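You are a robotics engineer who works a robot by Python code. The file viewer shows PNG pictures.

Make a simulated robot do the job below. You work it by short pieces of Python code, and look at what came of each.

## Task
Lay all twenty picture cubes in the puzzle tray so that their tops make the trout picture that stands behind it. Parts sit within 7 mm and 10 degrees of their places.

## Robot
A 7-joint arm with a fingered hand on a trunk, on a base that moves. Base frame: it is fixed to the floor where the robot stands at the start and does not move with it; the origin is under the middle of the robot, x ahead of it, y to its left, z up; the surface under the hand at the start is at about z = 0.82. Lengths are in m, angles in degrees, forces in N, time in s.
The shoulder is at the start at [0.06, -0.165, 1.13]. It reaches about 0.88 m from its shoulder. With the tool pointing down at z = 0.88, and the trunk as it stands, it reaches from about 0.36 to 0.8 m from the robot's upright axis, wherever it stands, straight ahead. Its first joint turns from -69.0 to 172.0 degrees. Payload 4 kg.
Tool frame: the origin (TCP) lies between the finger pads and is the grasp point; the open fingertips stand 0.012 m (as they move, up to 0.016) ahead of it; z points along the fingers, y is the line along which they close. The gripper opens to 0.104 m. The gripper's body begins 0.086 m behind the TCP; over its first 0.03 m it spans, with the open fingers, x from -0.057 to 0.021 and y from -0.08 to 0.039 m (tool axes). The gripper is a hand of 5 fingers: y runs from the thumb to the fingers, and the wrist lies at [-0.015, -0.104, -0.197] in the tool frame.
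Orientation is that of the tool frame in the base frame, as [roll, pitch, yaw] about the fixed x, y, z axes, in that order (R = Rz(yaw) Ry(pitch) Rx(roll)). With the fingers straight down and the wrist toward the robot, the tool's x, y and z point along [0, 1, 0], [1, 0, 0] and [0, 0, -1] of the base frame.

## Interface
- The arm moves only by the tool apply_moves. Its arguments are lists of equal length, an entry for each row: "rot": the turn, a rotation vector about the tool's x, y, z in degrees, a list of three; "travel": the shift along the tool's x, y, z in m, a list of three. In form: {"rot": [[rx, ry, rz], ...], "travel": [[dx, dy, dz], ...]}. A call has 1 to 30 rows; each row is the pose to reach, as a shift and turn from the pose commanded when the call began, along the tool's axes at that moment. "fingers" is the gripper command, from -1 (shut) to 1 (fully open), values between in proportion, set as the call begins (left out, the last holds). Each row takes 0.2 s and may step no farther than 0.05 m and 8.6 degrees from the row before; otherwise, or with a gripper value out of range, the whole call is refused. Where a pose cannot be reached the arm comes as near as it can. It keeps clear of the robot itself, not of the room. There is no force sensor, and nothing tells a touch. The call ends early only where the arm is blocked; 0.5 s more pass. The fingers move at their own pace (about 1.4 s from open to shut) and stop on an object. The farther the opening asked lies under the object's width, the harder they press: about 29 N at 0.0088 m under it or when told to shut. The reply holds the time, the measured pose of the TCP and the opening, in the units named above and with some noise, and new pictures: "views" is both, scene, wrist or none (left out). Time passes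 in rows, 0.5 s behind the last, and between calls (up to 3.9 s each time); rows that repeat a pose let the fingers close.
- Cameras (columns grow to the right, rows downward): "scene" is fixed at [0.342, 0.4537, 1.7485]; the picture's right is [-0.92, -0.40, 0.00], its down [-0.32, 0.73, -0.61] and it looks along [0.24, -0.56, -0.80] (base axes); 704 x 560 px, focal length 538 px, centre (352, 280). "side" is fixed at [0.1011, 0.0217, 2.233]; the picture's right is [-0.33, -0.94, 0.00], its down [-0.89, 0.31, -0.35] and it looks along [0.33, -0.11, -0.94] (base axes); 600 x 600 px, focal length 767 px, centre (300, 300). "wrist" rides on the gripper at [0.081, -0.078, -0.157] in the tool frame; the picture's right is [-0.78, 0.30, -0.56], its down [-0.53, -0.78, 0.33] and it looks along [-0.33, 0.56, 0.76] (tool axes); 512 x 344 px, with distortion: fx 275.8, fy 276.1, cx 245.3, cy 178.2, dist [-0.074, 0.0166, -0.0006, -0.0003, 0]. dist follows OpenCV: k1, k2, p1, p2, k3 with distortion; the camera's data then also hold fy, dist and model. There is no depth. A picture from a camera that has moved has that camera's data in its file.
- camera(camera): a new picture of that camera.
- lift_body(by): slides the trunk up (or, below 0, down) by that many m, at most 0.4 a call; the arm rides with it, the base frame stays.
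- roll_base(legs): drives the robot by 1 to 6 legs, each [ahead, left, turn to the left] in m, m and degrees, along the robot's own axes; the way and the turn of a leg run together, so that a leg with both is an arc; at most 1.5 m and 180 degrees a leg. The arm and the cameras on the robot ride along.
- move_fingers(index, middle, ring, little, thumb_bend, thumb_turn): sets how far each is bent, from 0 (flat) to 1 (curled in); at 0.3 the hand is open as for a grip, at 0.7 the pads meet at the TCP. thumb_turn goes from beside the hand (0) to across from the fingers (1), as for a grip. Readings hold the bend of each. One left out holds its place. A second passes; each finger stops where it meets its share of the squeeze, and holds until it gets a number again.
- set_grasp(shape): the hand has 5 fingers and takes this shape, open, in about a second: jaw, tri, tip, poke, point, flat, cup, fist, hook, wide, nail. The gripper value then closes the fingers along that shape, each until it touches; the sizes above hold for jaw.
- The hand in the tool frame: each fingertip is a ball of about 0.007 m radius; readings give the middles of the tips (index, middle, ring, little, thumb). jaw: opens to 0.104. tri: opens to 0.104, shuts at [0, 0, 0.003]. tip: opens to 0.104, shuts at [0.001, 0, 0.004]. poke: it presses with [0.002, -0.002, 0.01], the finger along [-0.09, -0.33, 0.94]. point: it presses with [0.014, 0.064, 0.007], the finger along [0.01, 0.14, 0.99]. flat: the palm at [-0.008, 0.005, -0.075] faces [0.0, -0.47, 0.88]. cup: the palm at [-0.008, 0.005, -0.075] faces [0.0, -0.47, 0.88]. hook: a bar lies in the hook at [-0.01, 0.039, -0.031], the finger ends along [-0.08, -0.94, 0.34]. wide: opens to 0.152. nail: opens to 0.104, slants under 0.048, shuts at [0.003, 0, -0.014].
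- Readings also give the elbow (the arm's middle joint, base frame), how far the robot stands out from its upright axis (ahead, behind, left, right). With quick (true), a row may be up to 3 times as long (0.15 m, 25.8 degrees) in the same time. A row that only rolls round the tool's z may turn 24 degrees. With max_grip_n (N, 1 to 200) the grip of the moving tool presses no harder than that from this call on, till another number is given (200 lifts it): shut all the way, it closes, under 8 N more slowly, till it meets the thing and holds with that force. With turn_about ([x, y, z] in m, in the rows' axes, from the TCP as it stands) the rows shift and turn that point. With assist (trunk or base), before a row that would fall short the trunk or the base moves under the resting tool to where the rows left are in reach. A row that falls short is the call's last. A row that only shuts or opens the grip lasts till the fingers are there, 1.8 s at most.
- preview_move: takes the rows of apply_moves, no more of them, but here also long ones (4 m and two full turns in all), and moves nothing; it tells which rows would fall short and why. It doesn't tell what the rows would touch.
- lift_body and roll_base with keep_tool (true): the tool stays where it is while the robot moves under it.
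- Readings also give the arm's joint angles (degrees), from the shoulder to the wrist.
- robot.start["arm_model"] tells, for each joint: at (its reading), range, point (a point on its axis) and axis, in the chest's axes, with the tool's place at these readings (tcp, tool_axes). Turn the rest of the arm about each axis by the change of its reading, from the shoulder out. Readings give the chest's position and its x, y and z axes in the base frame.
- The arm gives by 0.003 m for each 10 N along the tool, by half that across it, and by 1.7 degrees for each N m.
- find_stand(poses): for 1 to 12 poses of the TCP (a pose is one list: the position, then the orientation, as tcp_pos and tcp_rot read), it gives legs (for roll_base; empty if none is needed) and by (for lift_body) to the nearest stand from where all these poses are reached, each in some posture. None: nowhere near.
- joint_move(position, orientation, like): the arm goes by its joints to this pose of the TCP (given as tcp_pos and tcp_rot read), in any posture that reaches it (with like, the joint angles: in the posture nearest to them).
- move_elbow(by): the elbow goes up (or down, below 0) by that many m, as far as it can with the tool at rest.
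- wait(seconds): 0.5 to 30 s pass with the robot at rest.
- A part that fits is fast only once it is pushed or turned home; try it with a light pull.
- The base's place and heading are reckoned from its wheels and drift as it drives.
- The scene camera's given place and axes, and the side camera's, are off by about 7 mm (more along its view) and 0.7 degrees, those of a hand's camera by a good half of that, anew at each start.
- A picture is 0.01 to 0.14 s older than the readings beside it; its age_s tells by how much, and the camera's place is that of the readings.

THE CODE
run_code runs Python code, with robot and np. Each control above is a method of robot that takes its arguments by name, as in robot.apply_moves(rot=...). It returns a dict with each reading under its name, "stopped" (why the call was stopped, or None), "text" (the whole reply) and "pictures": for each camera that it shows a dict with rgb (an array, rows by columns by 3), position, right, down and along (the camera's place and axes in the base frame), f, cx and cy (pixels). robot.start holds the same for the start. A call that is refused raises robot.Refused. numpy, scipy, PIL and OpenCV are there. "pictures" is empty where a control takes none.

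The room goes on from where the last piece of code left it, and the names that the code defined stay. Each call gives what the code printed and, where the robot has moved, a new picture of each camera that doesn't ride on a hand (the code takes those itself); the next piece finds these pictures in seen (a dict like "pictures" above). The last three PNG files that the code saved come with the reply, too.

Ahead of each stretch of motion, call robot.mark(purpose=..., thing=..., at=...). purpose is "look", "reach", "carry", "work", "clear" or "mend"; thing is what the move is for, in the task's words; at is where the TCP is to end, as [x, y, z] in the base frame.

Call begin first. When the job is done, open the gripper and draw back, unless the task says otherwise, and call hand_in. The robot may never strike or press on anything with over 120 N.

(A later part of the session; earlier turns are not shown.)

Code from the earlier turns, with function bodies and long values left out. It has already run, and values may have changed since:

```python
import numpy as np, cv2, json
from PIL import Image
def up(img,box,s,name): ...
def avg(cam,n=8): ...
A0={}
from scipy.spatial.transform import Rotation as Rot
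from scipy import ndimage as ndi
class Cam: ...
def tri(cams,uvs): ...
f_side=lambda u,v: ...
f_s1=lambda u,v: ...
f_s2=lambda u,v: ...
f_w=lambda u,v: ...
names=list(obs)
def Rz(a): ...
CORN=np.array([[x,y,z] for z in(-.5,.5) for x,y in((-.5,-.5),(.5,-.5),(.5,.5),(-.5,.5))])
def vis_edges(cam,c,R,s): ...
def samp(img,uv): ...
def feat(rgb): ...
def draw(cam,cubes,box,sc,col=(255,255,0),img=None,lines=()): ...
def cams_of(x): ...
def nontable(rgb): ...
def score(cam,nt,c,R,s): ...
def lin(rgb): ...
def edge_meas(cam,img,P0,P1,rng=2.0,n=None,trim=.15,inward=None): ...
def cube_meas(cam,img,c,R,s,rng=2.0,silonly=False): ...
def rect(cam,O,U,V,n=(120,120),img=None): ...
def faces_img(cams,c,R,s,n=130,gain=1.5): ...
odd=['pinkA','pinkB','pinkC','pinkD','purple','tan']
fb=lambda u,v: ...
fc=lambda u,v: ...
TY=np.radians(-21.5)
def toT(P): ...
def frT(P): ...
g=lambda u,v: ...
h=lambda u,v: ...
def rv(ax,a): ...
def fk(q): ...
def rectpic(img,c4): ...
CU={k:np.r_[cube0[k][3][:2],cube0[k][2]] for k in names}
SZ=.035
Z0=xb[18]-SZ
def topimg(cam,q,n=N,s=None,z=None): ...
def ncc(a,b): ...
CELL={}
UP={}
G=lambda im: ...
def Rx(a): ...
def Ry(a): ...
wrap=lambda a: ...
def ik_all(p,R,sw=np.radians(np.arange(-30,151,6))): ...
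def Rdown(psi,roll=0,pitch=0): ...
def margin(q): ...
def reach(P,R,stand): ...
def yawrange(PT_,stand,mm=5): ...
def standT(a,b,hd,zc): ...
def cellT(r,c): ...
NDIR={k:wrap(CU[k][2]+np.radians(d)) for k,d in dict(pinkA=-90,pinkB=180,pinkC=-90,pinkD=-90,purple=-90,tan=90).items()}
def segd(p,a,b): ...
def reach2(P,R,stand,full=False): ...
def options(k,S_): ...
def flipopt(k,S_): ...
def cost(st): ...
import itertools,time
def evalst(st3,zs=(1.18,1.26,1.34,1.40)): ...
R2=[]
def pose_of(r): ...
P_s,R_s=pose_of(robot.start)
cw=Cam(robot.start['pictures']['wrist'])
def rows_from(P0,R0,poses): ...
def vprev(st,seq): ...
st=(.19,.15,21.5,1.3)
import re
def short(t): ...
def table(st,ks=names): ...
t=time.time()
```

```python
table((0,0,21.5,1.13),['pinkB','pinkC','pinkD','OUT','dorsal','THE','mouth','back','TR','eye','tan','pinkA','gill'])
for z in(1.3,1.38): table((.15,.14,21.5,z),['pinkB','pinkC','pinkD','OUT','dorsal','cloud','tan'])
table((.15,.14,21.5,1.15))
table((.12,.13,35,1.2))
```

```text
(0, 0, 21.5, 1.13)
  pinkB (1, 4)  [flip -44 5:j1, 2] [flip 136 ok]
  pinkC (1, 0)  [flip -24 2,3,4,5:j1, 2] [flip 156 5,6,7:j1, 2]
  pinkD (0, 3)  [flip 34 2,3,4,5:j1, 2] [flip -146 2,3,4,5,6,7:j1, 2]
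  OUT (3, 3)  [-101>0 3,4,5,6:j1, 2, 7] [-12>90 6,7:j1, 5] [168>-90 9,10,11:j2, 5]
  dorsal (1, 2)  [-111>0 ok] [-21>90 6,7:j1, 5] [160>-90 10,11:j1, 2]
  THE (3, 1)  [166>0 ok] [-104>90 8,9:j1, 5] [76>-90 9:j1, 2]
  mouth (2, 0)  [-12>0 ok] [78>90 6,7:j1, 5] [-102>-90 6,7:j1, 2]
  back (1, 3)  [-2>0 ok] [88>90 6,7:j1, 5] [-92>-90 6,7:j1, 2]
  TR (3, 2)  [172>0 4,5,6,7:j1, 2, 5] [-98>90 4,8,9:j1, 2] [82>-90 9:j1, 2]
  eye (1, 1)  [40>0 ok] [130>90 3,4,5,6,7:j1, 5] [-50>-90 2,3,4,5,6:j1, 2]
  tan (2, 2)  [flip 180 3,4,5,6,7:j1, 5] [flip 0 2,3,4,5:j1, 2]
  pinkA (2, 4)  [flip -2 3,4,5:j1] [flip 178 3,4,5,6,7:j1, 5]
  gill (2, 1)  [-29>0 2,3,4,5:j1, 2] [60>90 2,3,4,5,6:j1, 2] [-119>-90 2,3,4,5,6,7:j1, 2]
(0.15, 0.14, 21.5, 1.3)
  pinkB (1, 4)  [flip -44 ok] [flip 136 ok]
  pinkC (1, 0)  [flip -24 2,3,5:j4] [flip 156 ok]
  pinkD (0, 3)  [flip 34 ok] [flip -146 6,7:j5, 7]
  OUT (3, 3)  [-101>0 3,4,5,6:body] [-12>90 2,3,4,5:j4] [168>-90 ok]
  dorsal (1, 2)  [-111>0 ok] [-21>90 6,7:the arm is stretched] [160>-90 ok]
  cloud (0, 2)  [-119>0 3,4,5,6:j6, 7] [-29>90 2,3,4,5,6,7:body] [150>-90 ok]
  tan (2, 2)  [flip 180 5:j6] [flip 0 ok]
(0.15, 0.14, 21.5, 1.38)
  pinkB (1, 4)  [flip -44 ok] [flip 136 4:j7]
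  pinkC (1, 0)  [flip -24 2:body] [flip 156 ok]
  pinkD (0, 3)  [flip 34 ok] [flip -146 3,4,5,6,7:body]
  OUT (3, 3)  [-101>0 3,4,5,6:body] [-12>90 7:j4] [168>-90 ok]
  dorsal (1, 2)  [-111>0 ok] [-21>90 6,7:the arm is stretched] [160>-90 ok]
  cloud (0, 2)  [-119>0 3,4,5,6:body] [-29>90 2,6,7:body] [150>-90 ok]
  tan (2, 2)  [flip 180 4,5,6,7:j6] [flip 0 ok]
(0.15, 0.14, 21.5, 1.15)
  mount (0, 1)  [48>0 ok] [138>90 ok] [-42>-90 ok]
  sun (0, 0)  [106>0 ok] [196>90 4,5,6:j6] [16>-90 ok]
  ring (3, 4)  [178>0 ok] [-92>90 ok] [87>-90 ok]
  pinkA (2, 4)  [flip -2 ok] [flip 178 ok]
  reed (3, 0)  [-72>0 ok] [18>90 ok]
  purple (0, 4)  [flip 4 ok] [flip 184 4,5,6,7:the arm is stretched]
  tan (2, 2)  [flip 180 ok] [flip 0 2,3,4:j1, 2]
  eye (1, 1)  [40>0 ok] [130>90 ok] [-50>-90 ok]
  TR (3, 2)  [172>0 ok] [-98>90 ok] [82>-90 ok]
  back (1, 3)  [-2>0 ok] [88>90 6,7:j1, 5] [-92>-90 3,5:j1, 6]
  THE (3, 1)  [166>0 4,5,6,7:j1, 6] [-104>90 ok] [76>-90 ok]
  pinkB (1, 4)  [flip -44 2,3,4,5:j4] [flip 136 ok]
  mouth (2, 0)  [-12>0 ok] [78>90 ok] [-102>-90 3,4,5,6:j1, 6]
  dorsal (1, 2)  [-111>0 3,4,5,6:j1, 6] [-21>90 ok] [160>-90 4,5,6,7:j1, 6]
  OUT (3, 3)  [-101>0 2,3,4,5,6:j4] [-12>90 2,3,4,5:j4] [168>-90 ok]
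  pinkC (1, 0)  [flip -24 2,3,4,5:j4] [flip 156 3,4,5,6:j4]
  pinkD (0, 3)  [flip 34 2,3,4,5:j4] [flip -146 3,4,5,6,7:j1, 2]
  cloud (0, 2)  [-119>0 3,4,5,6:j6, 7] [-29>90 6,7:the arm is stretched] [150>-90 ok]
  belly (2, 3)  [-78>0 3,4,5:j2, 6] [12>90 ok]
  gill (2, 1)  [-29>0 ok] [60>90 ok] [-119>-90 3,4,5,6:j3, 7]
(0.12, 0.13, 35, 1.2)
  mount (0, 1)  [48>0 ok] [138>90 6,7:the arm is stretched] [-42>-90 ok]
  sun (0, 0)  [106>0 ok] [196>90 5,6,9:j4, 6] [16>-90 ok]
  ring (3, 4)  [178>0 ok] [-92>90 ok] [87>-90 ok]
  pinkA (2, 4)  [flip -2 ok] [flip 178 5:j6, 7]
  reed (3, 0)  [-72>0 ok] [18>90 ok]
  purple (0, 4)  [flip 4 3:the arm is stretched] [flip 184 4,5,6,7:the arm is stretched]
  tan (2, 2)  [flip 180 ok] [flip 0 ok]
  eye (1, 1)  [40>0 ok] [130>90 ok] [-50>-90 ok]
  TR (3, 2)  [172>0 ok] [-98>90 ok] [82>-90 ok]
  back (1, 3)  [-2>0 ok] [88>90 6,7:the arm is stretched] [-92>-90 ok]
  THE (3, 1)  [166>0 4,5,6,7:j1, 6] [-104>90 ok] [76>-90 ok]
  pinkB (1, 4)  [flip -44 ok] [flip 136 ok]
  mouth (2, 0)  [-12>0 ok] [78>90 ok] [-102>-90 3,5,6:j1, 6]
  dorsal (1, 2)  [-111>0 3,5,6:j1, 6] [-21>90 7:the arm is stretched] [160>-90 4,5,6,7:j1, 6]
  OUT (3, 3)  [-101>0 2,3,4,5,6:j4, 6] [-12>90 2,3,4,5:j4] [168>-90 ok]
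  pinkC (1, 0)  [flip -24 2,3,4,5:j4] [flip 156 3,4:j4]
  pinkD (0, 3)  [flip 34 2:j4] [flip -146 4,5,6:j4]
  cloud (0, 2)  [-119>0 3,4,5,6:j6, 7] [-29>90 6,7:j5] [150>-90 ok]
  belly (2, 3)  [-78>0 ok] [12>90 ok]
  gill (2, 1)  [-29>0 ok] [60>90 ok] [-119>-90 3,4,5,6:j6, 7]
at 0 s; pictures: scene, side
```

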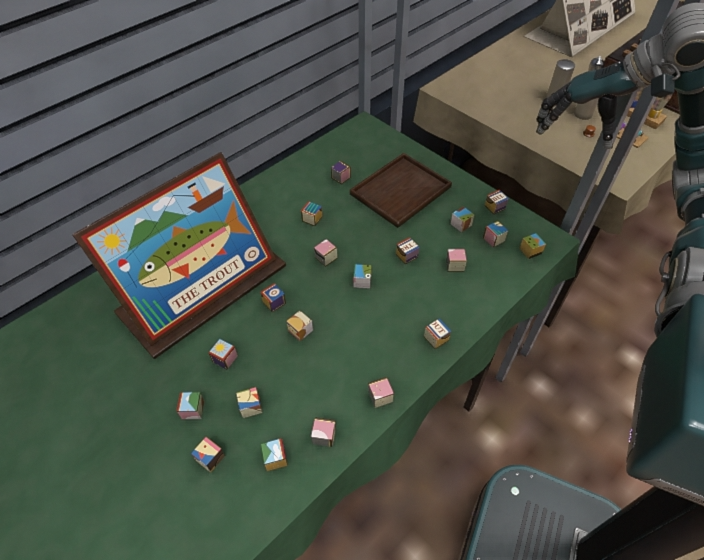

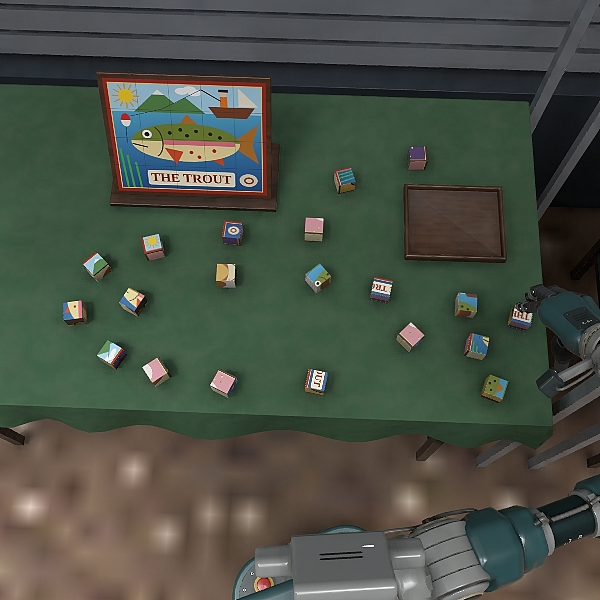

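```python
# cost of pinch axis per cube: FB (front-back), LR (left-right)
AXC={'sun':(1,.5),'mount':(0,1),'cloud':(99,1),'pinkD':(0,1),'purple':(.5,.5),'pinkC':(0,.5),'eye':(0,1),'dorsal':(1.5,1),'back':(0,1),'pinkB':(0,1),
'mouth':(0,1),'gill':(1.5,.5),'tan':(0,0),'belly':(99,.5),'pinkA':(0,1),'reed':(.5,.5),'THE':(4,1.5),'TR':(2,1),'OUT':(99,2),'ring':(2,1)}
AT_={v:k for k,v in CELL.items()}
def ocost(order,show=False):
    done=set(); tot=0; out=[]
    for k in order:
        r,c=CELL[k]; v=((r-1,c) in done)+((r+1,c) in done); h=((r,c-1) in done)+((r,c+1) in done)
        o=[(AXC[k][0]+(8 if v else 0),'FB',v>0),(AXC[k][1]+(8 if h else 0),'LR',h>0)]; b=min(o)
        tight=(h+(c in(0,4))==2)+(v+(r in(0,3))==2)
        tot+=b[0]+.3*tight+(1.0*tight if b[2] else 0); done.add((r,c)); out.append((k,(r,c),b[1],'slip' if b[2] else '',tight))
    return (tot,out) if show else tot
rng=np.random.default_rng(0); res_=[]
for tr in range(8):
    o=list(rng.permutation(names)); e=ocost(o)
    for it in range(30000):
        T=3*(1-it/30000)+.02; n=o[:]; i,j=rng.integers(20,size=2); n.insert(j,n.pop(i)); en=ocost(n)
        if en<e or rng.random()<np.exp((e-en)/T): o,e=n,en
    res_.append((e,o))
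res_.sort()
for e,o in res_[:3]:
    _,out=ocost(o,True); g=[['']*5 for _ in range(4)]
    for i,(k,(r,c),ax,sl,t) in enumerate(out): g[r][c]=f'{i:2d} {k:6s} {ax} {sl:4s}{t}'
    print(round(e,1)); [print(' | '.join(x)) for x in g]
```

```text
56.8
14 sun    LR     1 | 18 mount  FB     1 | 11 cloud  LR     1 | 12 pinkD  FB     1 |  2 purple LR     1
 7 pinkC  FB     0 | 19 eye    FB slip2 | 10 dorsal LR     0 | 17 back   FB slip2 |  0 pinkB  FB     0
 8 mouth  LR     1 | 15 gill   LR slip1 |  6 tan    LR     0 | 16 belly  LR slip1 | 13 pinkA  LR     1
 3 reed   FB     1 |  1 THE    LR     0 |  5 TR     FB     1 |  4 OUT    LR     0 |  9 ring   FB     1
56.8
 6 sun    LR     1 |  8 mount  FB     1 |  2 cloud  LR     0 | 16 pinkD  FB     1 | 15 purple LR     1
 0 pinkC  FB     0 | 13 eye    FB slip1 |  3 dorsal LR     0 | 18 back   FB slip1 |  5 pinkB  FB     0
14 mouth  LR     1 | 17 gill   LR slip2 | 11 tan    LR     1 | 19 belly  LR slip2 | 12 pinkA  LR     1
 7 reed   FB     1 |  1 THE    LR     0 | 10 TR     FB     1 |  4 OUT    LR     0 |  9 ring   FB     1
56.8
 9 sun    LR     1 | 15 mount  FB     1 |  3 cloud  LR     0 |  6 pinkD  FB     1 |  5 purple LR     1
 0 pinkC  FB     0 | 19 eye    FB slip2 |  4 dorsal LR     0 | 11 back   FB slip1 |  2 pinkB  FB     0
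12 mouth  LR     1 | 14 gill   LR slip1 | 13 tan    LR     1 | 18 belly  LR slip2 | 17 pinkA  LR     1
 7 reed   FB     1 |  1 THE    LR     0 | 10 TR     FB     1 |  8 OUT    LR     0 | 16 ring   FB     1
at 0 s; pictures: none, as the robot has not moved
```

```python
robot.mark(purpose='reach',thing='picture cube with the back fin',at=[float(CU['dorsal'][0]),float(CU['dorsal'][1]),0.85])
r=robot.roll_base(legs=[[0.04,0.06,0],[0.173,0.015,0]]); print(r['text'])
if not r['stopped']:
    r=robot.lift_body(by=0.09); print(r['text'])
    r=robot.set_grasp(shape='tri'); print(r['text'])
    w=robot.camera(camera='wrist')['pictures']['wrist']; up(w['rgb'],(0,0,512,344),2.5,'w.png')
    LOG=[dict(r=r,w=w,tag='stand')]
```

```text
t: 2.6
tcp_pos: [0.5157, -0.3506, 1.1398]
tcp_rot: [-179.9, -0.2, 90.0]
gripper_width: 0.1036
shape: jaw
bend: [0.3, 0.3, 0.3, 0.3, 0.3, 0.97]
fingertips: [[0.0061, 0.0589, 0.0026], [-0.0109, 0.0588, 0.0038], [-0.0283, 0.0598, 0.0006], [-0.0431, 0.0566, -0.0194], [-0.0006, -0.0583, 0.0024]]
joint angles: [-9.9, 75.0, 71.0, 119.2, 92.1, -115.2, 16.5]
elbow: [0.2664, -0.4232, 1.0609]
trunk travel left (down, up): [-0.625, 0.285]
robot x, y, heading: [0.2153, 0.0724, -0.1]
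stands out: [0.38, 0.24, 0.24, 0.565]
chest position: [0.2143, 0.0701, 1.1299]
chest axes: [[1.0, -0.0019, -0.0009], [0.0019, 1.0, 0.0041], [0.0009, -0.0041, 1.0]]
t: 4.3
tcp_pos: [0.5151, -0.3511, 1.2302]
tcp_rot: [-179.9, -0.3, 89.9]
gripper_width: 0.1036
shape: jaw
bend: [0.3, 0.3, 0.3, 0.3, 0.3, 0.97]
fingertips: [[0.0061, 0.0589, 0.0026], [-0.0109, 0.0588, 0.0038], [-0.0283, 0.0598, 0.0006], [-0.0431, 0.0566, -0.0194], [-0.0006, -0.0583, 0.0024]]
joint angles: [-9.9, 75.4, 71.2, 119.0, 92.4, -115.2, 16.6]
elbow: [0.2681, -0.4249, 1.1513]
trunk travel left (down, up): [-0.715, 0.195]
robot x, y, heading: [0.2158, 0.0724, -0.1]
stands out: [0.38, 0.24, 0.24, 0.566]
chest position: [0.2143, 0.0685, 1.2173]
chest axes: [[1.0, -0.0021, -0.0007], [0.0021, 1.0, 0.0042], [0.0007, -0.0042, 1.0]]
t: 5.2
tcp_pos: [0.5151, -0.3511, 1.2304]
tcp_rot: [-179.9, -0.2, 90.0]
gripper_width: 0.102
shape: tri
bend: [0.31, 0.3, 0.92, 0.92, 0.3, 0.97]
fingertips: [[0.0081, 0.0582, 0.0027], [-0.0093, 0.0591, 0.0036], [-0.0256, -0.0085, -0.0504], [-0.036, -0.0095, -0.0551], [-0.0006, -0.0583, 0.0024]]
joint angles: [-9.9, 75.5, 71.2, 118.9, 92.4, -115.2, 16.6]
elbow: [0.2681, -0.4249, 1.1513]
trunk travel left (down, up): [-0.715, 0.195]
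robot x, y, heading: [0.2157, 0.0724, -0.1]
stands out: [0.38, 0.24, 0.24, 0.566]
chest position: [0.2141, 0.0687, 1.2173]
chest axes: [[1.0, -0.0021, -0.0006], [0.0021, 1.0, 0.0041], [0.0006, -0.0041, 1.0]]
at 5 s; pictures: scene, side, w.png
```

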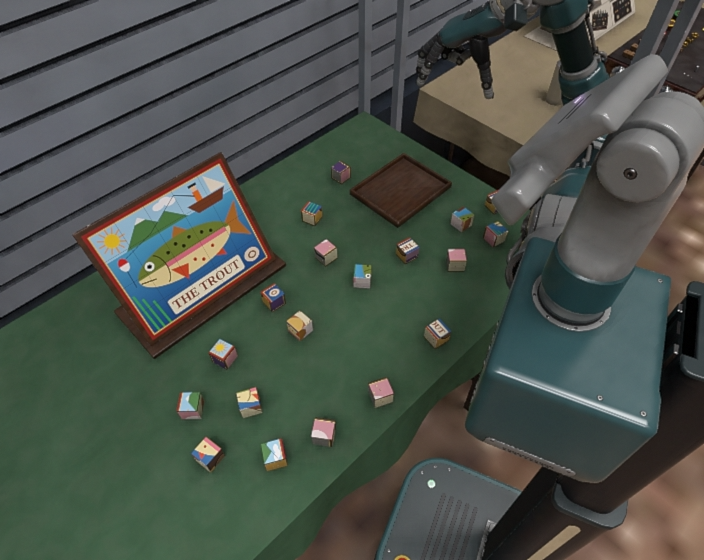

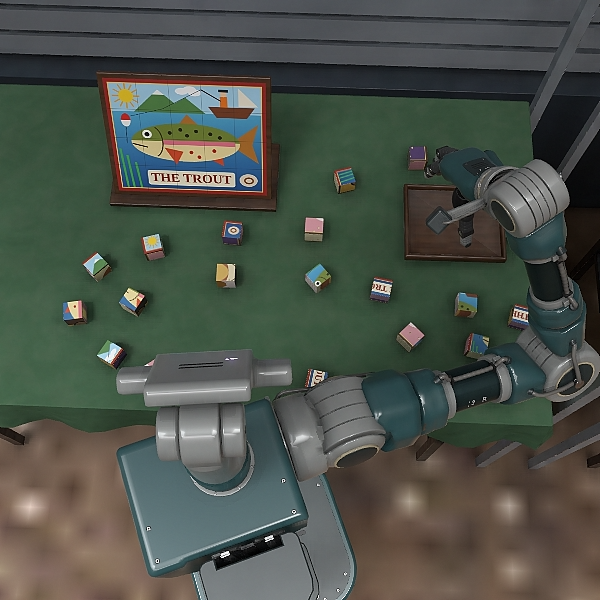

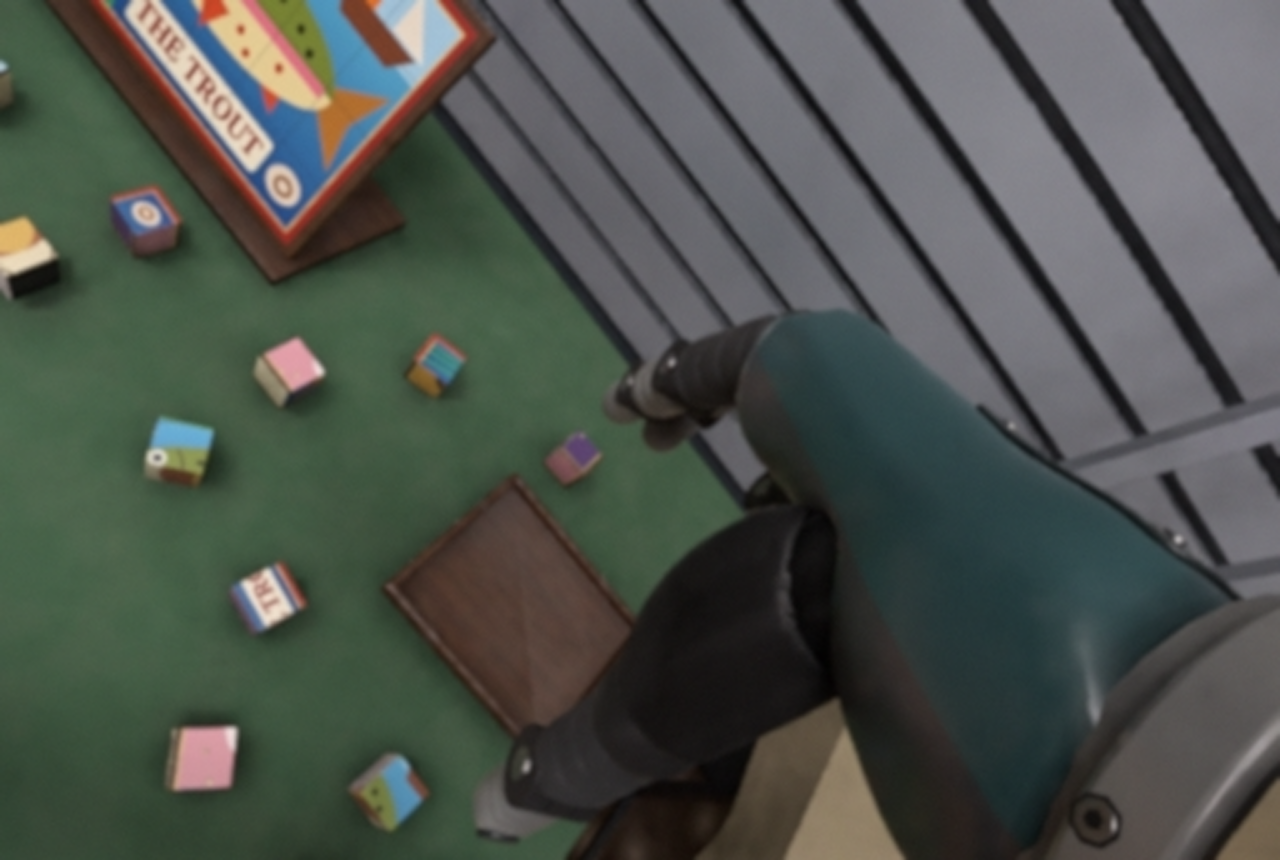

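```python
Pm,Rm=pose_of(r); cw=Cam(w); print(Rm.T@(cw.c-Pm),(Rm.T@cw.R).T.round(4))
STATE=dict(P=Pm.copy(),R=Rm.copy(),r=r)
def psi_of(R): return np.degrees(np.arctan2(R[1,1],R[0,1])-TY)
def W5(P,psi,pitch=0.): return np.array([P[0],P[1],P[2],psi,pitch],float)
def pose5(v): return v[:3].copy(),Rdown(np.radians(v[3])+TY,pitch=np.radians(v[4]))
STATE['v']=W5(Pm,psi_of(Rm),0)
def curve(wps,rad):
    """polyline with rounded corners; rad[i]=(fraction before, fraction after)"""
    pts=[wps[0]]
    for i in range(1,len(wps)-1):
        fa,fb_=rad[i-1]; a=wps[i]+(wps[i-1]-wps[i])*fa; b=wps[i]+(wps[i+1]-wps[i])*fb_
        pts+=list(np.linspace(pts[-1],a,20)[1:]); t=np.linspace(0,1,40)[1:,None]
        pts+=list((1-t)**2*a+2*t*(1-t)*wps[i]+t*t*b)
    pts+=list(np.linspace(pts[-1],wps[-1],30)[1:]); return np.array(pts)
def timeit(pts,vmax=.045,wmax=8.2,v0=.35,v1=.3,acc=.45):
    d=np.diff(pts,axis=0); ds=np.maximum(np.linalg.norm(d[:,:3],axis=1)/vmax,np.hypot(d[:,3],d[:,4])/wmax); s=np.r_[0,np.cumsum(ds)]; L=s[-1]
    if L<1e-9: return [pts[-1]]
    g=np.linspace(0,L,400); v=np.minimum(1,np.minimum(np.sqrt(v0**2+2*acc*g),np.sqrt(v1**2+2*acc*(L-g)))); T=np.r_[0,np.cumsum(np.diff(g)/((v[1:]+v[:-1])/2))]
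    n=max(1,int(np.ceil(T[-1]))); sg=np.interp(np.arange(1,n+1)/n*T[-1],T,g); keep=np.r_[True,ds>1e-12]
    return [np.array([np.interp(x,s[keep],pts[keep,j]) for j in range(5)]) for x in sg]
def plan(wps,rad=None,**kw):
    wps=[STATE['v'].copy()]+[np.array(x,float) for x in wps]
    return timeit(curve(wps,rad or [(.5,.3)]*(len(wps)-2)),**kw)
def prev(vs):
    P0,R0=STATE['P'],STATE['R']
    if len(vs)>30: vs=[vs[i] for i in np.unique(np.linspace(0,len(vs)-1,30).round().astype(int))]
    return robot.preview_move(**rows_from(P0,R0,[pose5(v) for v in vs]))['text'].split('\nfingertips')[0]
def brief(r):
    P,R=pose_of(r); dP=(P-STATE['P'])*1000; dR=np.degrees(Rot.from_matrix(STATE['R'].T@R).as_rotvec())
    print(f"t {r['t']} T{toT(P).round(4)} err mm {toT(dP).round(1)} deg {dR.round(2)} w {r['gripper_width']} q {r['joint angles']} elb {toT(np.array(r['elbow'])).round(2)} zc {r['chest position'][2]}",r['stopped'] or '')
def run(vs,fingers=None,grip=None,tag='',pic=True):
    for i in range(0,len(vs),30):
        part=vs[i:i+30]; kw=rows_from(STATE['P'],STATE['R'],[pose5(v) for v in part])
        if fingers is not None and i==0: kw['fingers']=float(fingers)
        if grip is not None and i==0: kw['max_grip_n']=grip
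        r=robot.apply_moves(**kw); STATE['v']=part[-1].copy(); STATE['P'],STATE['R']=pose5(part[-1]); STATE['r']=r
        brief(r)
        if r['stopped'] or 'short' in r['text'] or np.linalg.norm(pose_of(r)[0]-STATE['P'])>.006:
            print(r['text']); LOG.append(dict(r=r,w=None,tag=tag+' STOP')); raise RuntimeError('move not as planned')
    w=None
    if pic: w,_=avg('wrist',3)
    LOG.append(dict(r=r,w=w,tag=tag,v=STATE['v'].copy())); return r
fv=lambda wd:wd/.104*2-1
k='dorsal'; ps=np.degrees(wrap(UP[k]-TY+np.pi/2))
hv=W5([*CU[k][:2],.905],ps); vs=plan([hv+[0,0,.05,0,0],hv],[(.3,.9)]); print(ps,len(vs),prev(vs))
t=W5([*frT(cellT(1,2)),.9],90)
print(prev(vs+[hv-[0,0,.055,0,0],hv,(hv+t)/2,t,t-[0,0,.045,0,0]]))
```

```text
[ 0.08334683 -0.07707304 -0.15637574] [[-0.7754  0.2957 -0.558 ]
 [-0.535  -0.7771  0.3316]
 [-0.3355  0.5556  0.7607]]
-20.50000000000005 10 every row is in reach
every row is in reach
at 5 s; pictures: scene, side
```

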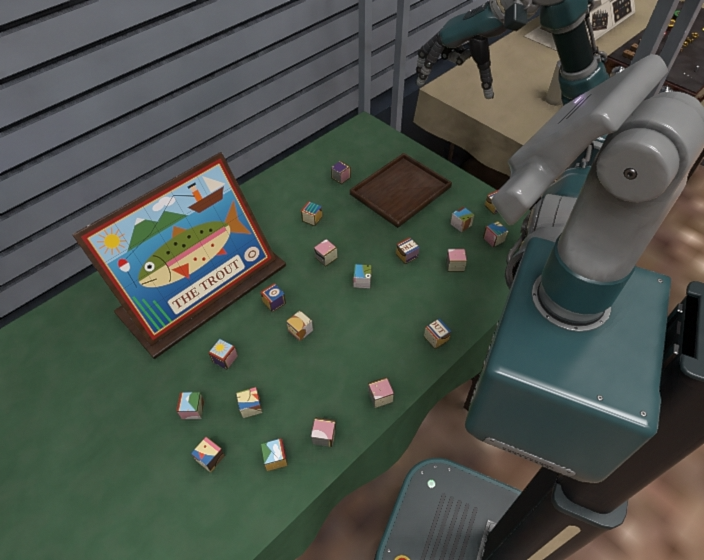

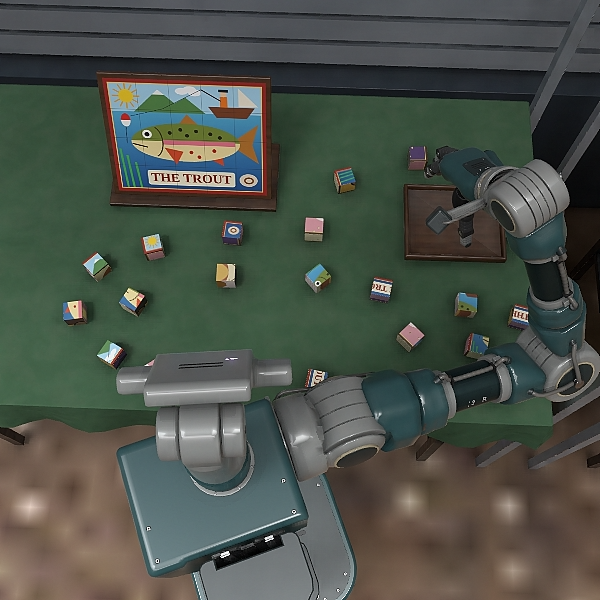

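```python
r=run(vs,fingers=fv(.060),grip=10,tag='hover dorsal'); print(r['text'])
w=LOG[-1]['w']; cw=Cam(w); Pm,Rm=pose_of(r); print(Rm.T@(cw.c-Pm),(Rm.T@cw.R).T.round(4))
L=[(np.r_[CU[k][:2],Z0+SZ/2],Rz(CU[k][2]),SZ) for k in names]
Image.fromarray(draw(cw,L,(0,0,512,344),3)).save('w.png')
Image.fromarray(draw(Cam(LOG[0]['w']),L,(0,0,512,344),3)).save('w0.png')
```

```text
t 8.3 T[ 0.4314 -0.2823  0.9066] err mm [-0.9  1.5  1.6] deg [-0.  -0.2 -0. ] w 0.0595 q [-39.9, 1.6, 83.9, 133.4, 54.4, -83.1, -10.6] elb [ 0.1  -0.09  0.96] zc 1.2198 
t: 8.3
tcp_pos: [0.2979, -0.4208, 0.9066]
tcp_rot: [180.0, 0.2, 48.0]
gripper_width: 0.0595
shape: tri
bend: [0.47, 0.47, 0.95, 0.96, 0.47, 1.0]
fingertips: [[0.0093, 0.0371, 0.0037], [-0.0093, 0.0378, 0.004], [-0.0246, -0.0069, -0.0549], [-0.037, -0.0083, -0.0614], [0.0008, -0.0381, 0.0028]]
joint angles: [-39.9, 1.6, 83.9, 133.4, 54.4, -83.1, -10.6]
elbow: [0.0584, -0.1186, 0.9567]
joints allow a turn about the tool's z of: [280.0, -150.0]
trunk travel left (down, up): [-0.715, 0.195]
robot x, y, heading: [0.2157, 0.0724, -0.1]
stands out: [0.24, 0.24, 0.24, 0.557]
chest position: [0.2118, 0.0718, 1.2198]
chest axes: [[1.0, -0.0021, 0.001], [0.0021, 1.0, 0.0028], [-0.001, -0.0028, 1.0]]
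[ 0.08373081 -0.07857014 -0.15519322] [[-0.7763  0.2963 -0.5563]
 [-0.5352 -0.7762  0.3334]
 [-0.333   0.5566  0.7612]]
at 8 s; pictures: scene, side, w.png, w0.png
```

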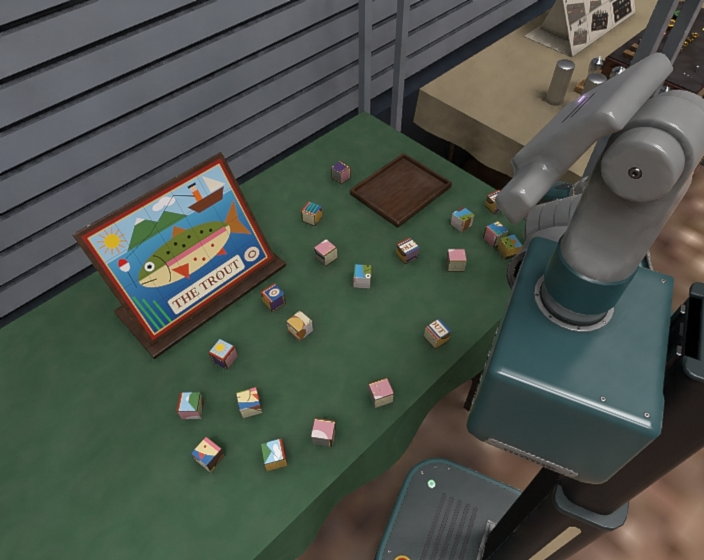

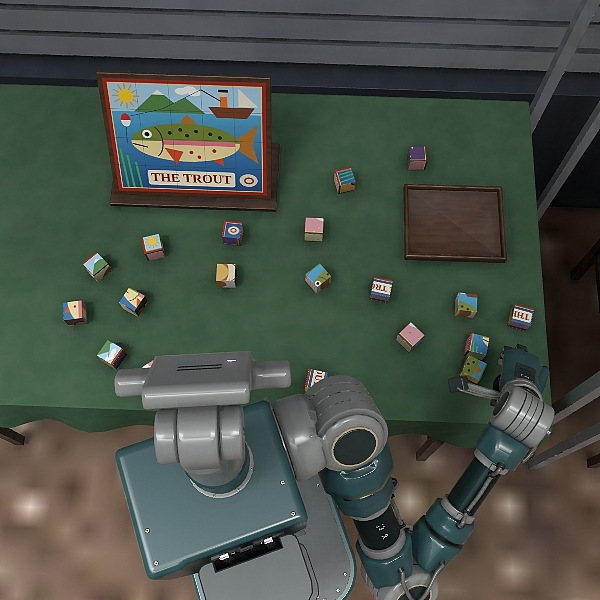

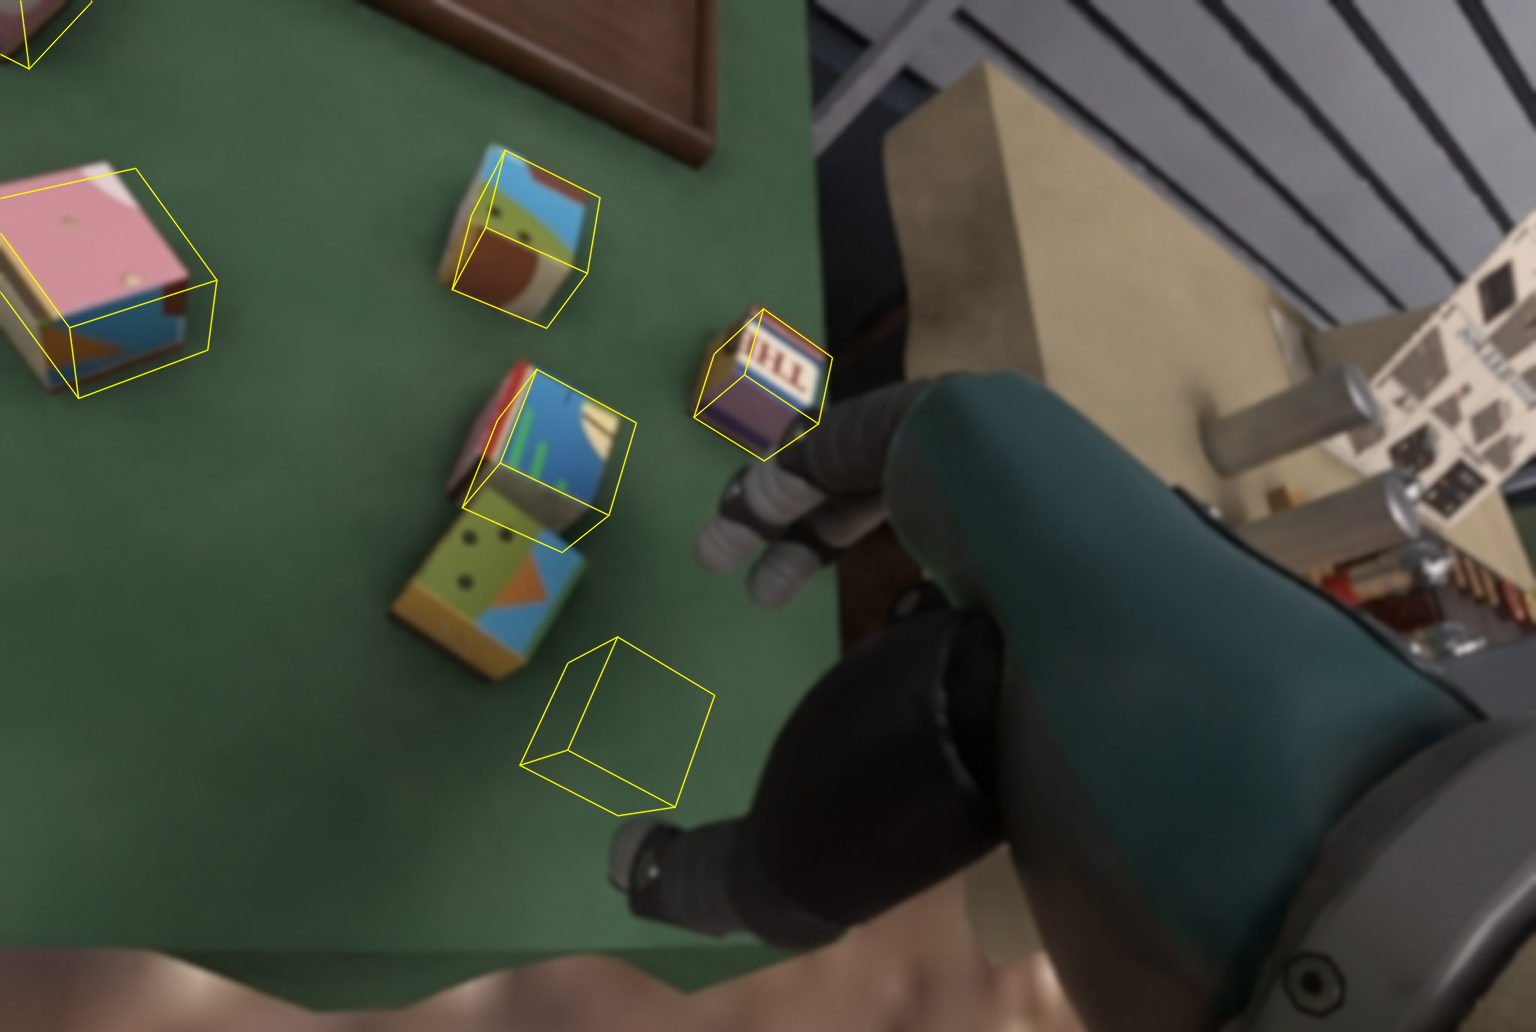

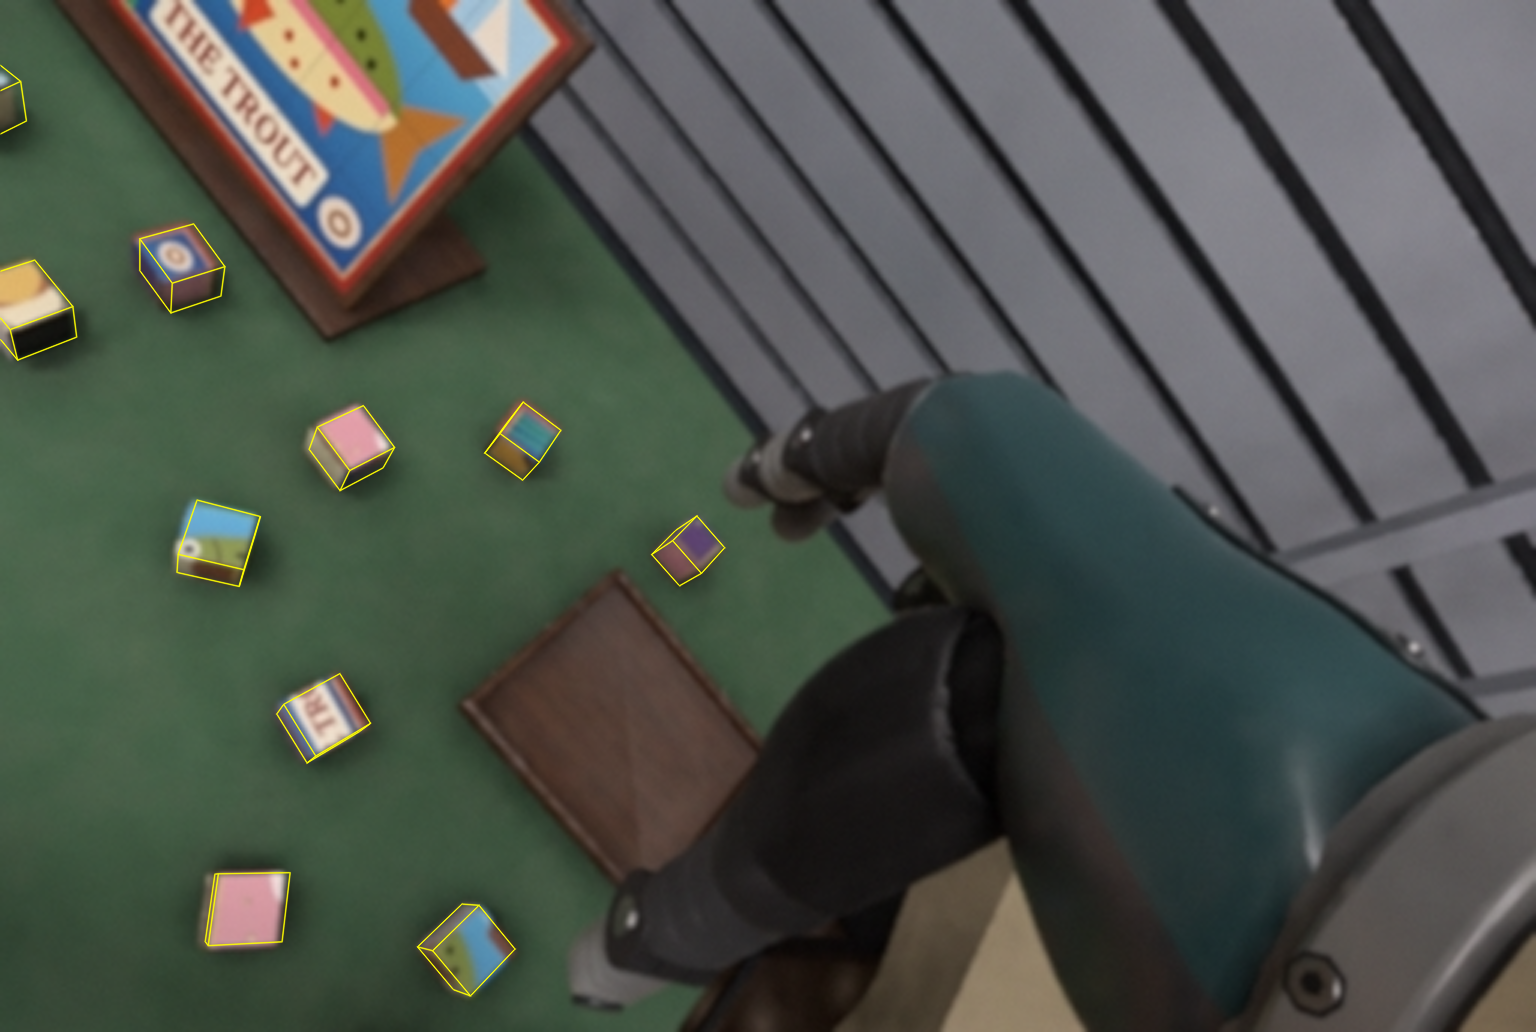

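```python
up(w['rgb'],(110,30,290,240),6,'a.png')
d=np.abs(seen['side']['rgb'].astype(int)-A0['side']['rgb']).astype(np.uint8)
up(np.clip(d*3,0,255).astype(np.uint8),(40,130,560,420),2,'b.png')
up(seen['side']['rgb'],(430,280,560,420),8,'c.png')
```

```text
at 8 s; pictures: a.png, b.png, c.png
```

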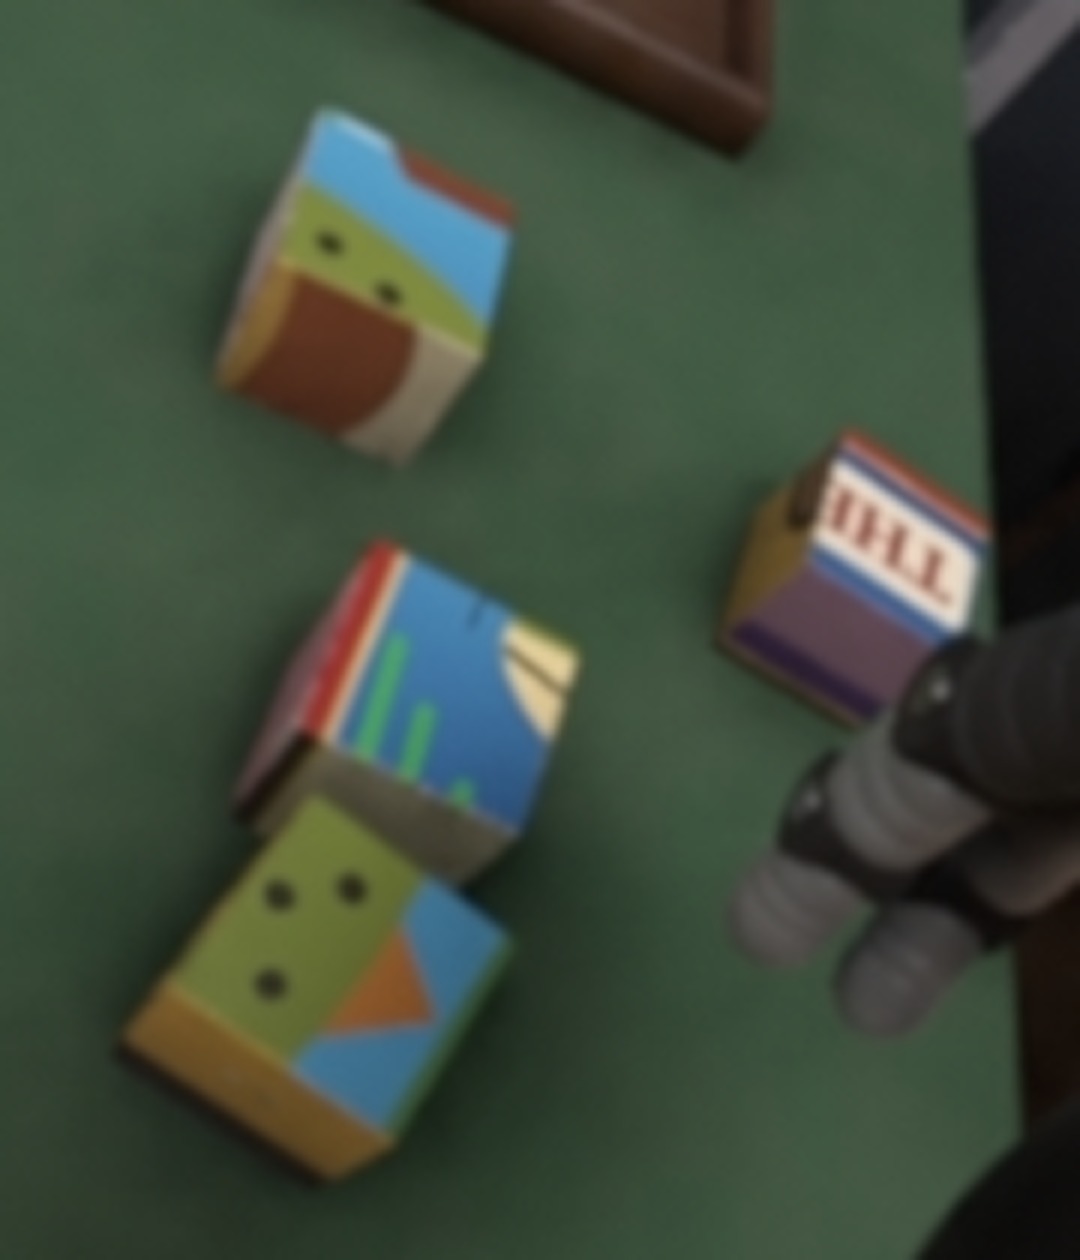

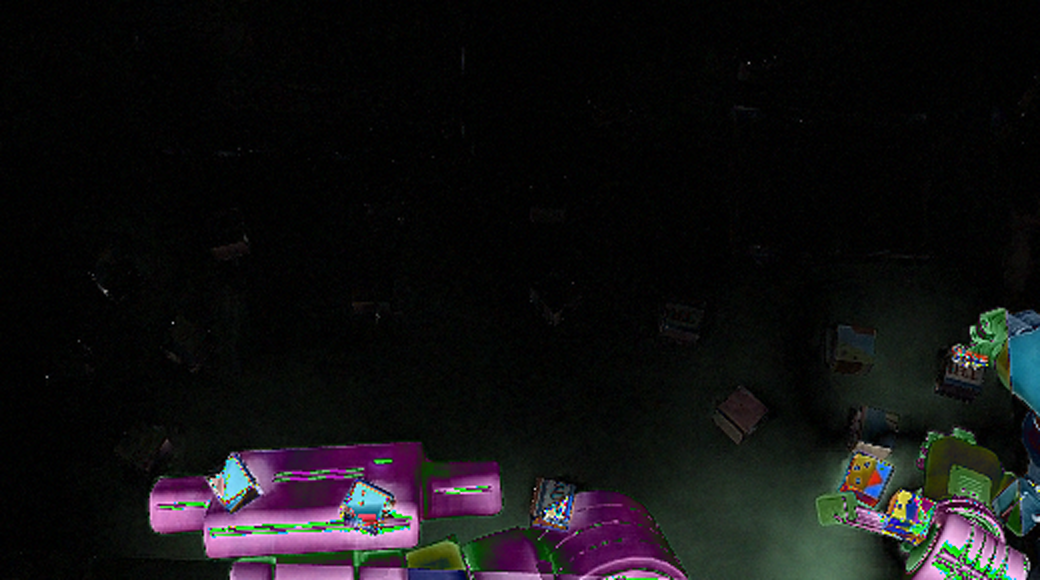

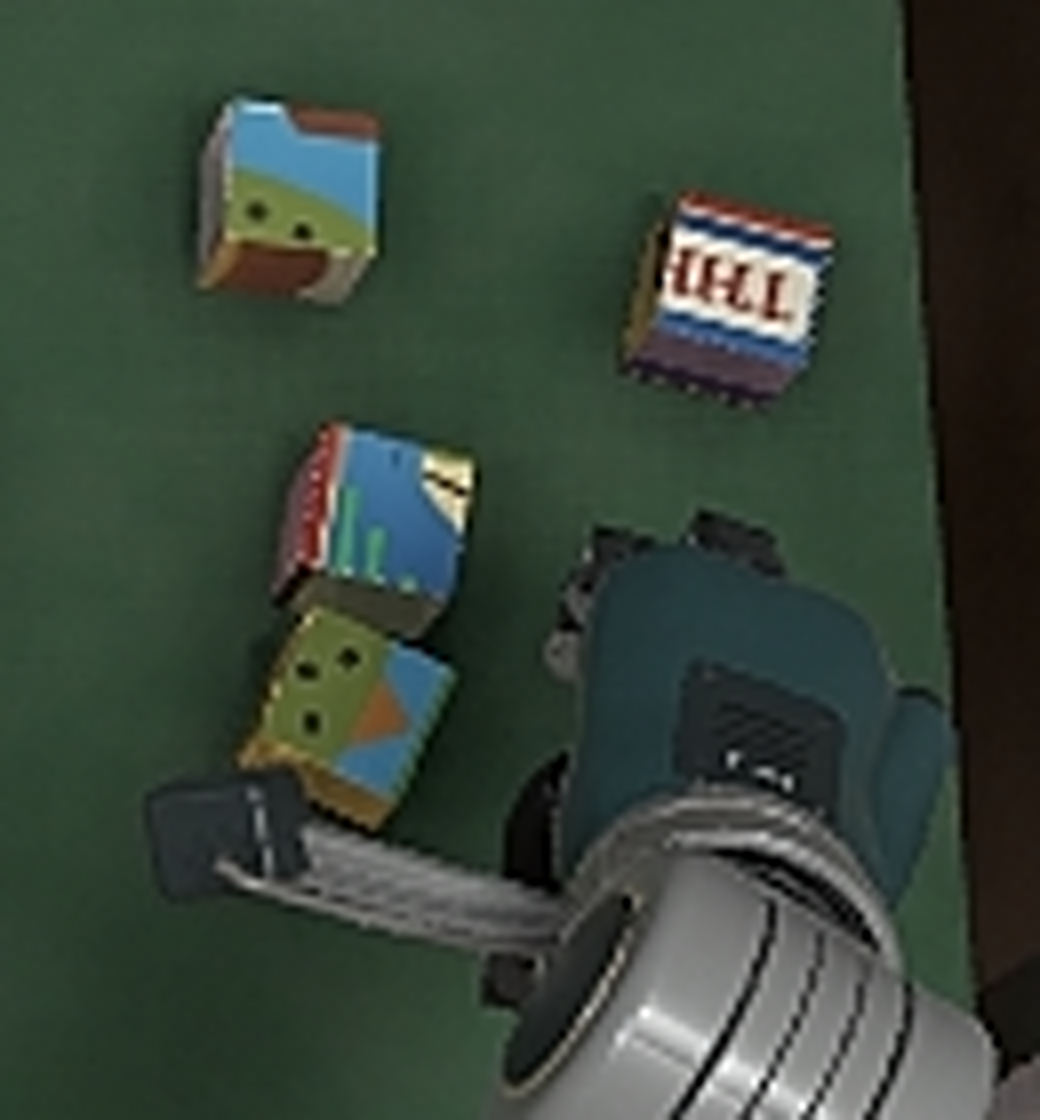

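```python
def edge_meas2(cam,img,P0,P1,outward,rng=2.0,trim=.14,mask=None,seg=5,sil=True,thr=.035):
    a,b=cam.proj(P0),cam.proj(P1); L=np.linalg.norm(b-a)
    if not np.isfinite(L) or L<5 or L>600: return []
    n=int(np.clip(L/seg,2,14)); out=[]; H,W=img.shape[:2]; ts=np.linspace(trim,1-trim,n+1)
    for t0,t1 in zip(ts[:-1],ts[1:]):
        tt=np.linspace(t0,t1,5); P=P0+tt[:,None]*(P1-P0); pts=cam.proj(P); d=pts[-1]-pts[0]; d/=np.linalg.norm(d); nn=np.array([d[1],-d[0]])
        if np.dot(nn,pts[2]-outward)<0: nn=-nn
        if pts.min()<4 or pts[:,0].max()>W-5 or pts[:,1].max()>H-5: continue
        if mask is not None and mask(P,pts): continue
        ss=np.arange(-rng-1,rng+1.01,.25)
        pr=samp(img,pts[:,None,:]+ss[None,:,None]*nn).mean(0)
        g=ndi.gaussian_filter1d(np.linalg.norm(pr[4:]-pr[:-4],axis=-1),1.2); sg=ss[2:-2]
        loc=[i for i in range(1,len(g)-1) if g[i]>=g[i-1] and g[i]>=g[i+1] and g[i]>thr]
        if not loc: continue
        if sil: gm=max(g[i] for i in loc); i=[i for i in loc if g[i]>.35*gm][-1]
        else: i=max(loc,key=lambda i:g[i]*np.exp(-.5*(sg[i]/rng)**2))
        den=g[i-1]-2*g[i]+g[i+1]; off=sg[i]+(.125*(g[i-1]-g[i+1])/den if den<0 else 0)
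        out.append(((t0+t1)/2,pts[2]+off*nn,nn,min(1,g[i]/(2.5*thr))))
    return out
def hits(o,P,c,R,s):
    """does segment o->P pass through box before P"""
    a=(o-c)@R; d=(P-o)@R; h=np.asarray(s)/2
    with np.errstate(divide='ignore',invalid='ignore'):
        t1=(-h-a)/d; t2=(h-a)/d
    tn=np.minimum(t1,t2).max(-1); tf=np.maximum(t1,t2).min(-1); return (tn<tf)&(tn<.997)&(tf>0)
HM=np.zeros((344,512),np.uint8)
cv2.fillPoly(HM,[np.int32(np.array([(875,470),(900,390),(990,360),(1060,385),(1536,690),(1536,1032),(990,1032),(985,850),(830,950),(735,930),(740,800),(790,690),(880,600),(880,560)])/3)],1)
def capsule(m,cam,a,b,r):
    for t in np.linspace(0,1,12):
        P=a+(b-a)*t; uv=cam.proj(P); z=np.linalg.norm(P-cam.c); cv2.circle(m,tuple(int(round(x)) for x in uv),int(np.ceil(r*cam.f/z*1.1)),1,-1)
CT=np.array([.0825,-.0775,-.156]); RCT=np.array([[-0.7757,0.2954,-0.5577],[-0.5347,-0.7771,0.3321],[-0.3353,0.5558,0.7607]]).T
def toolcam(w): return Cam(dict(w,position=CT,right=RCT[:,0],down=RCT[:,1],along=RCT[:,2]))
def handmask(e):
    m=HM.copy(); cam=toolcam(e['w']); ft=np.array(e['r']['fingertips'])
    for i in(0,1):
        k1=ft[i]+[0,.012,-.02]; k2=np.array([ft[i][0],.035+ft[i][1]*.3,-.045]); capsule(m,cam,ft[i],k1,.009); capsule(m,cam,k1,k2,.011); capsule(m,cam,k2,np.array([ft[i][0],.025,-.085]),.012)
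    k1=ft[4]+[0,-.008,-.025]; capsule(m,cam,ft[4],k1,.010); capsule(m,cam,k1,np.array([0,-.035+ft[4][1]*.2,-.06]),.014)
    return m>0
def cube_meas2(cam,img,c,R,s,rng,hm=None,others=(),wi=.3,thr=.035):
    q=(c-cam.c)@cam.R
    if q[2]<.03 or np.hypot(q[0],q[1])/q[2]>1.25: return np.zeros((0,8))
    M=[]; P=c+CORN@R.T*s; ctr=cam.proj(c)
    def mask(P3,pts):
        if hm is not None and samp(hm.astype(np.float32),pts).max()>.1: return True
        return any(hits(cam.c,P3,c2,R2,s2+.0012).any() for c2,R2,s2 in others)
    for e,sil in vis_edges(cam,c,R,s):
        if not sil and wi==0: continue
        for t,uv,nn,w_ in edge_meas2(cam,img,P[e[0]],P[e[1]],ctr,rng,mask=mask,sil=sil,thr=thr):
            M.append(np.r_[CORN[e[0]]+t*(CORN[e[1]]-CORN[e[0]]),uv,nn,w_*(1 if sil else wi)])
    return np.array(M).reshape(-1,8)
LOG.insert(0,dict(r=robot.start,w=A0['wrist'],tag='start'))
m=handmask(LOG[2]); im=LOG[2]['w']['rgb'].copy(); im[m]=im[m]//2+np.uint8([60,0,0]); up(im,(0,0,512,344),2,'a.png')
# point bundle with the hover picture for a start
fa=lambda u,v:np.array([u/6+110-.5,v/6+30-.5])
cw=Cam(LOG[2]['w'])
for nm,pp in dict(back=((325,108),(518,205),(485,358),(277,262)),mouth=((383,537),(583,655),(520,835),(305,732)),dorsal=((315,792),(520,935),(397,1143),(168,985))).items():
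    for z in(.856,.86):
        P=cw.onz(np.array([fa(*p) for p in pp]),z); print(nm,z,P.mean(0).round(4),np.linalg.norm(P-np.roll(P,1,0),axis=1).round(4),np.degrees(np.arctan2(*(P[0]-P[3]+P[1]-P[2])[1::-1])).round(1),CU[nm].round(4))
```

```text
back 0.856 [ 0.4676 -0.4336  0.856 ] [0.0356 0.0352 0.0359 0.0352] -25.7 [ 0.4659 -0.4381 -0.4189]
back 0.86 [ 0.4643 -0.4311  0.86  ] [0.0349 0.0345 0.0352 0.0345] -25.7 [ 0.4659 -0.4381 -0.4189]
mouth 0.856 [ 0.3859 -0.4197  0.856 ] [0.0363 0.0352 0.0345 0.034 ] -33.8 [ 0.383  -0.4244 -0.576 ]
mouth 0.86 [ 0.3841 -0.4175  0.86  ] [0.0356 0.0345 0.0338 0.0333] -33.8 [ 0.383  -0.4244 -0.576 ]
dorsal 0.856 [ 0.3469 -0.3944  0.856 ] [0.0349 0.0348 0.0362 0.0354] -46.4 [ 0.2982 -0.4225 -0.733 ]
dorsal 0.86 [ 0.3459 -0.3927  0.86  ] [0.0342 0.0341 0.0355 0.0347] -46.4 [ 0.2982 -0.4225 -0.733 ]
at 8 s; pictures: a.png
```

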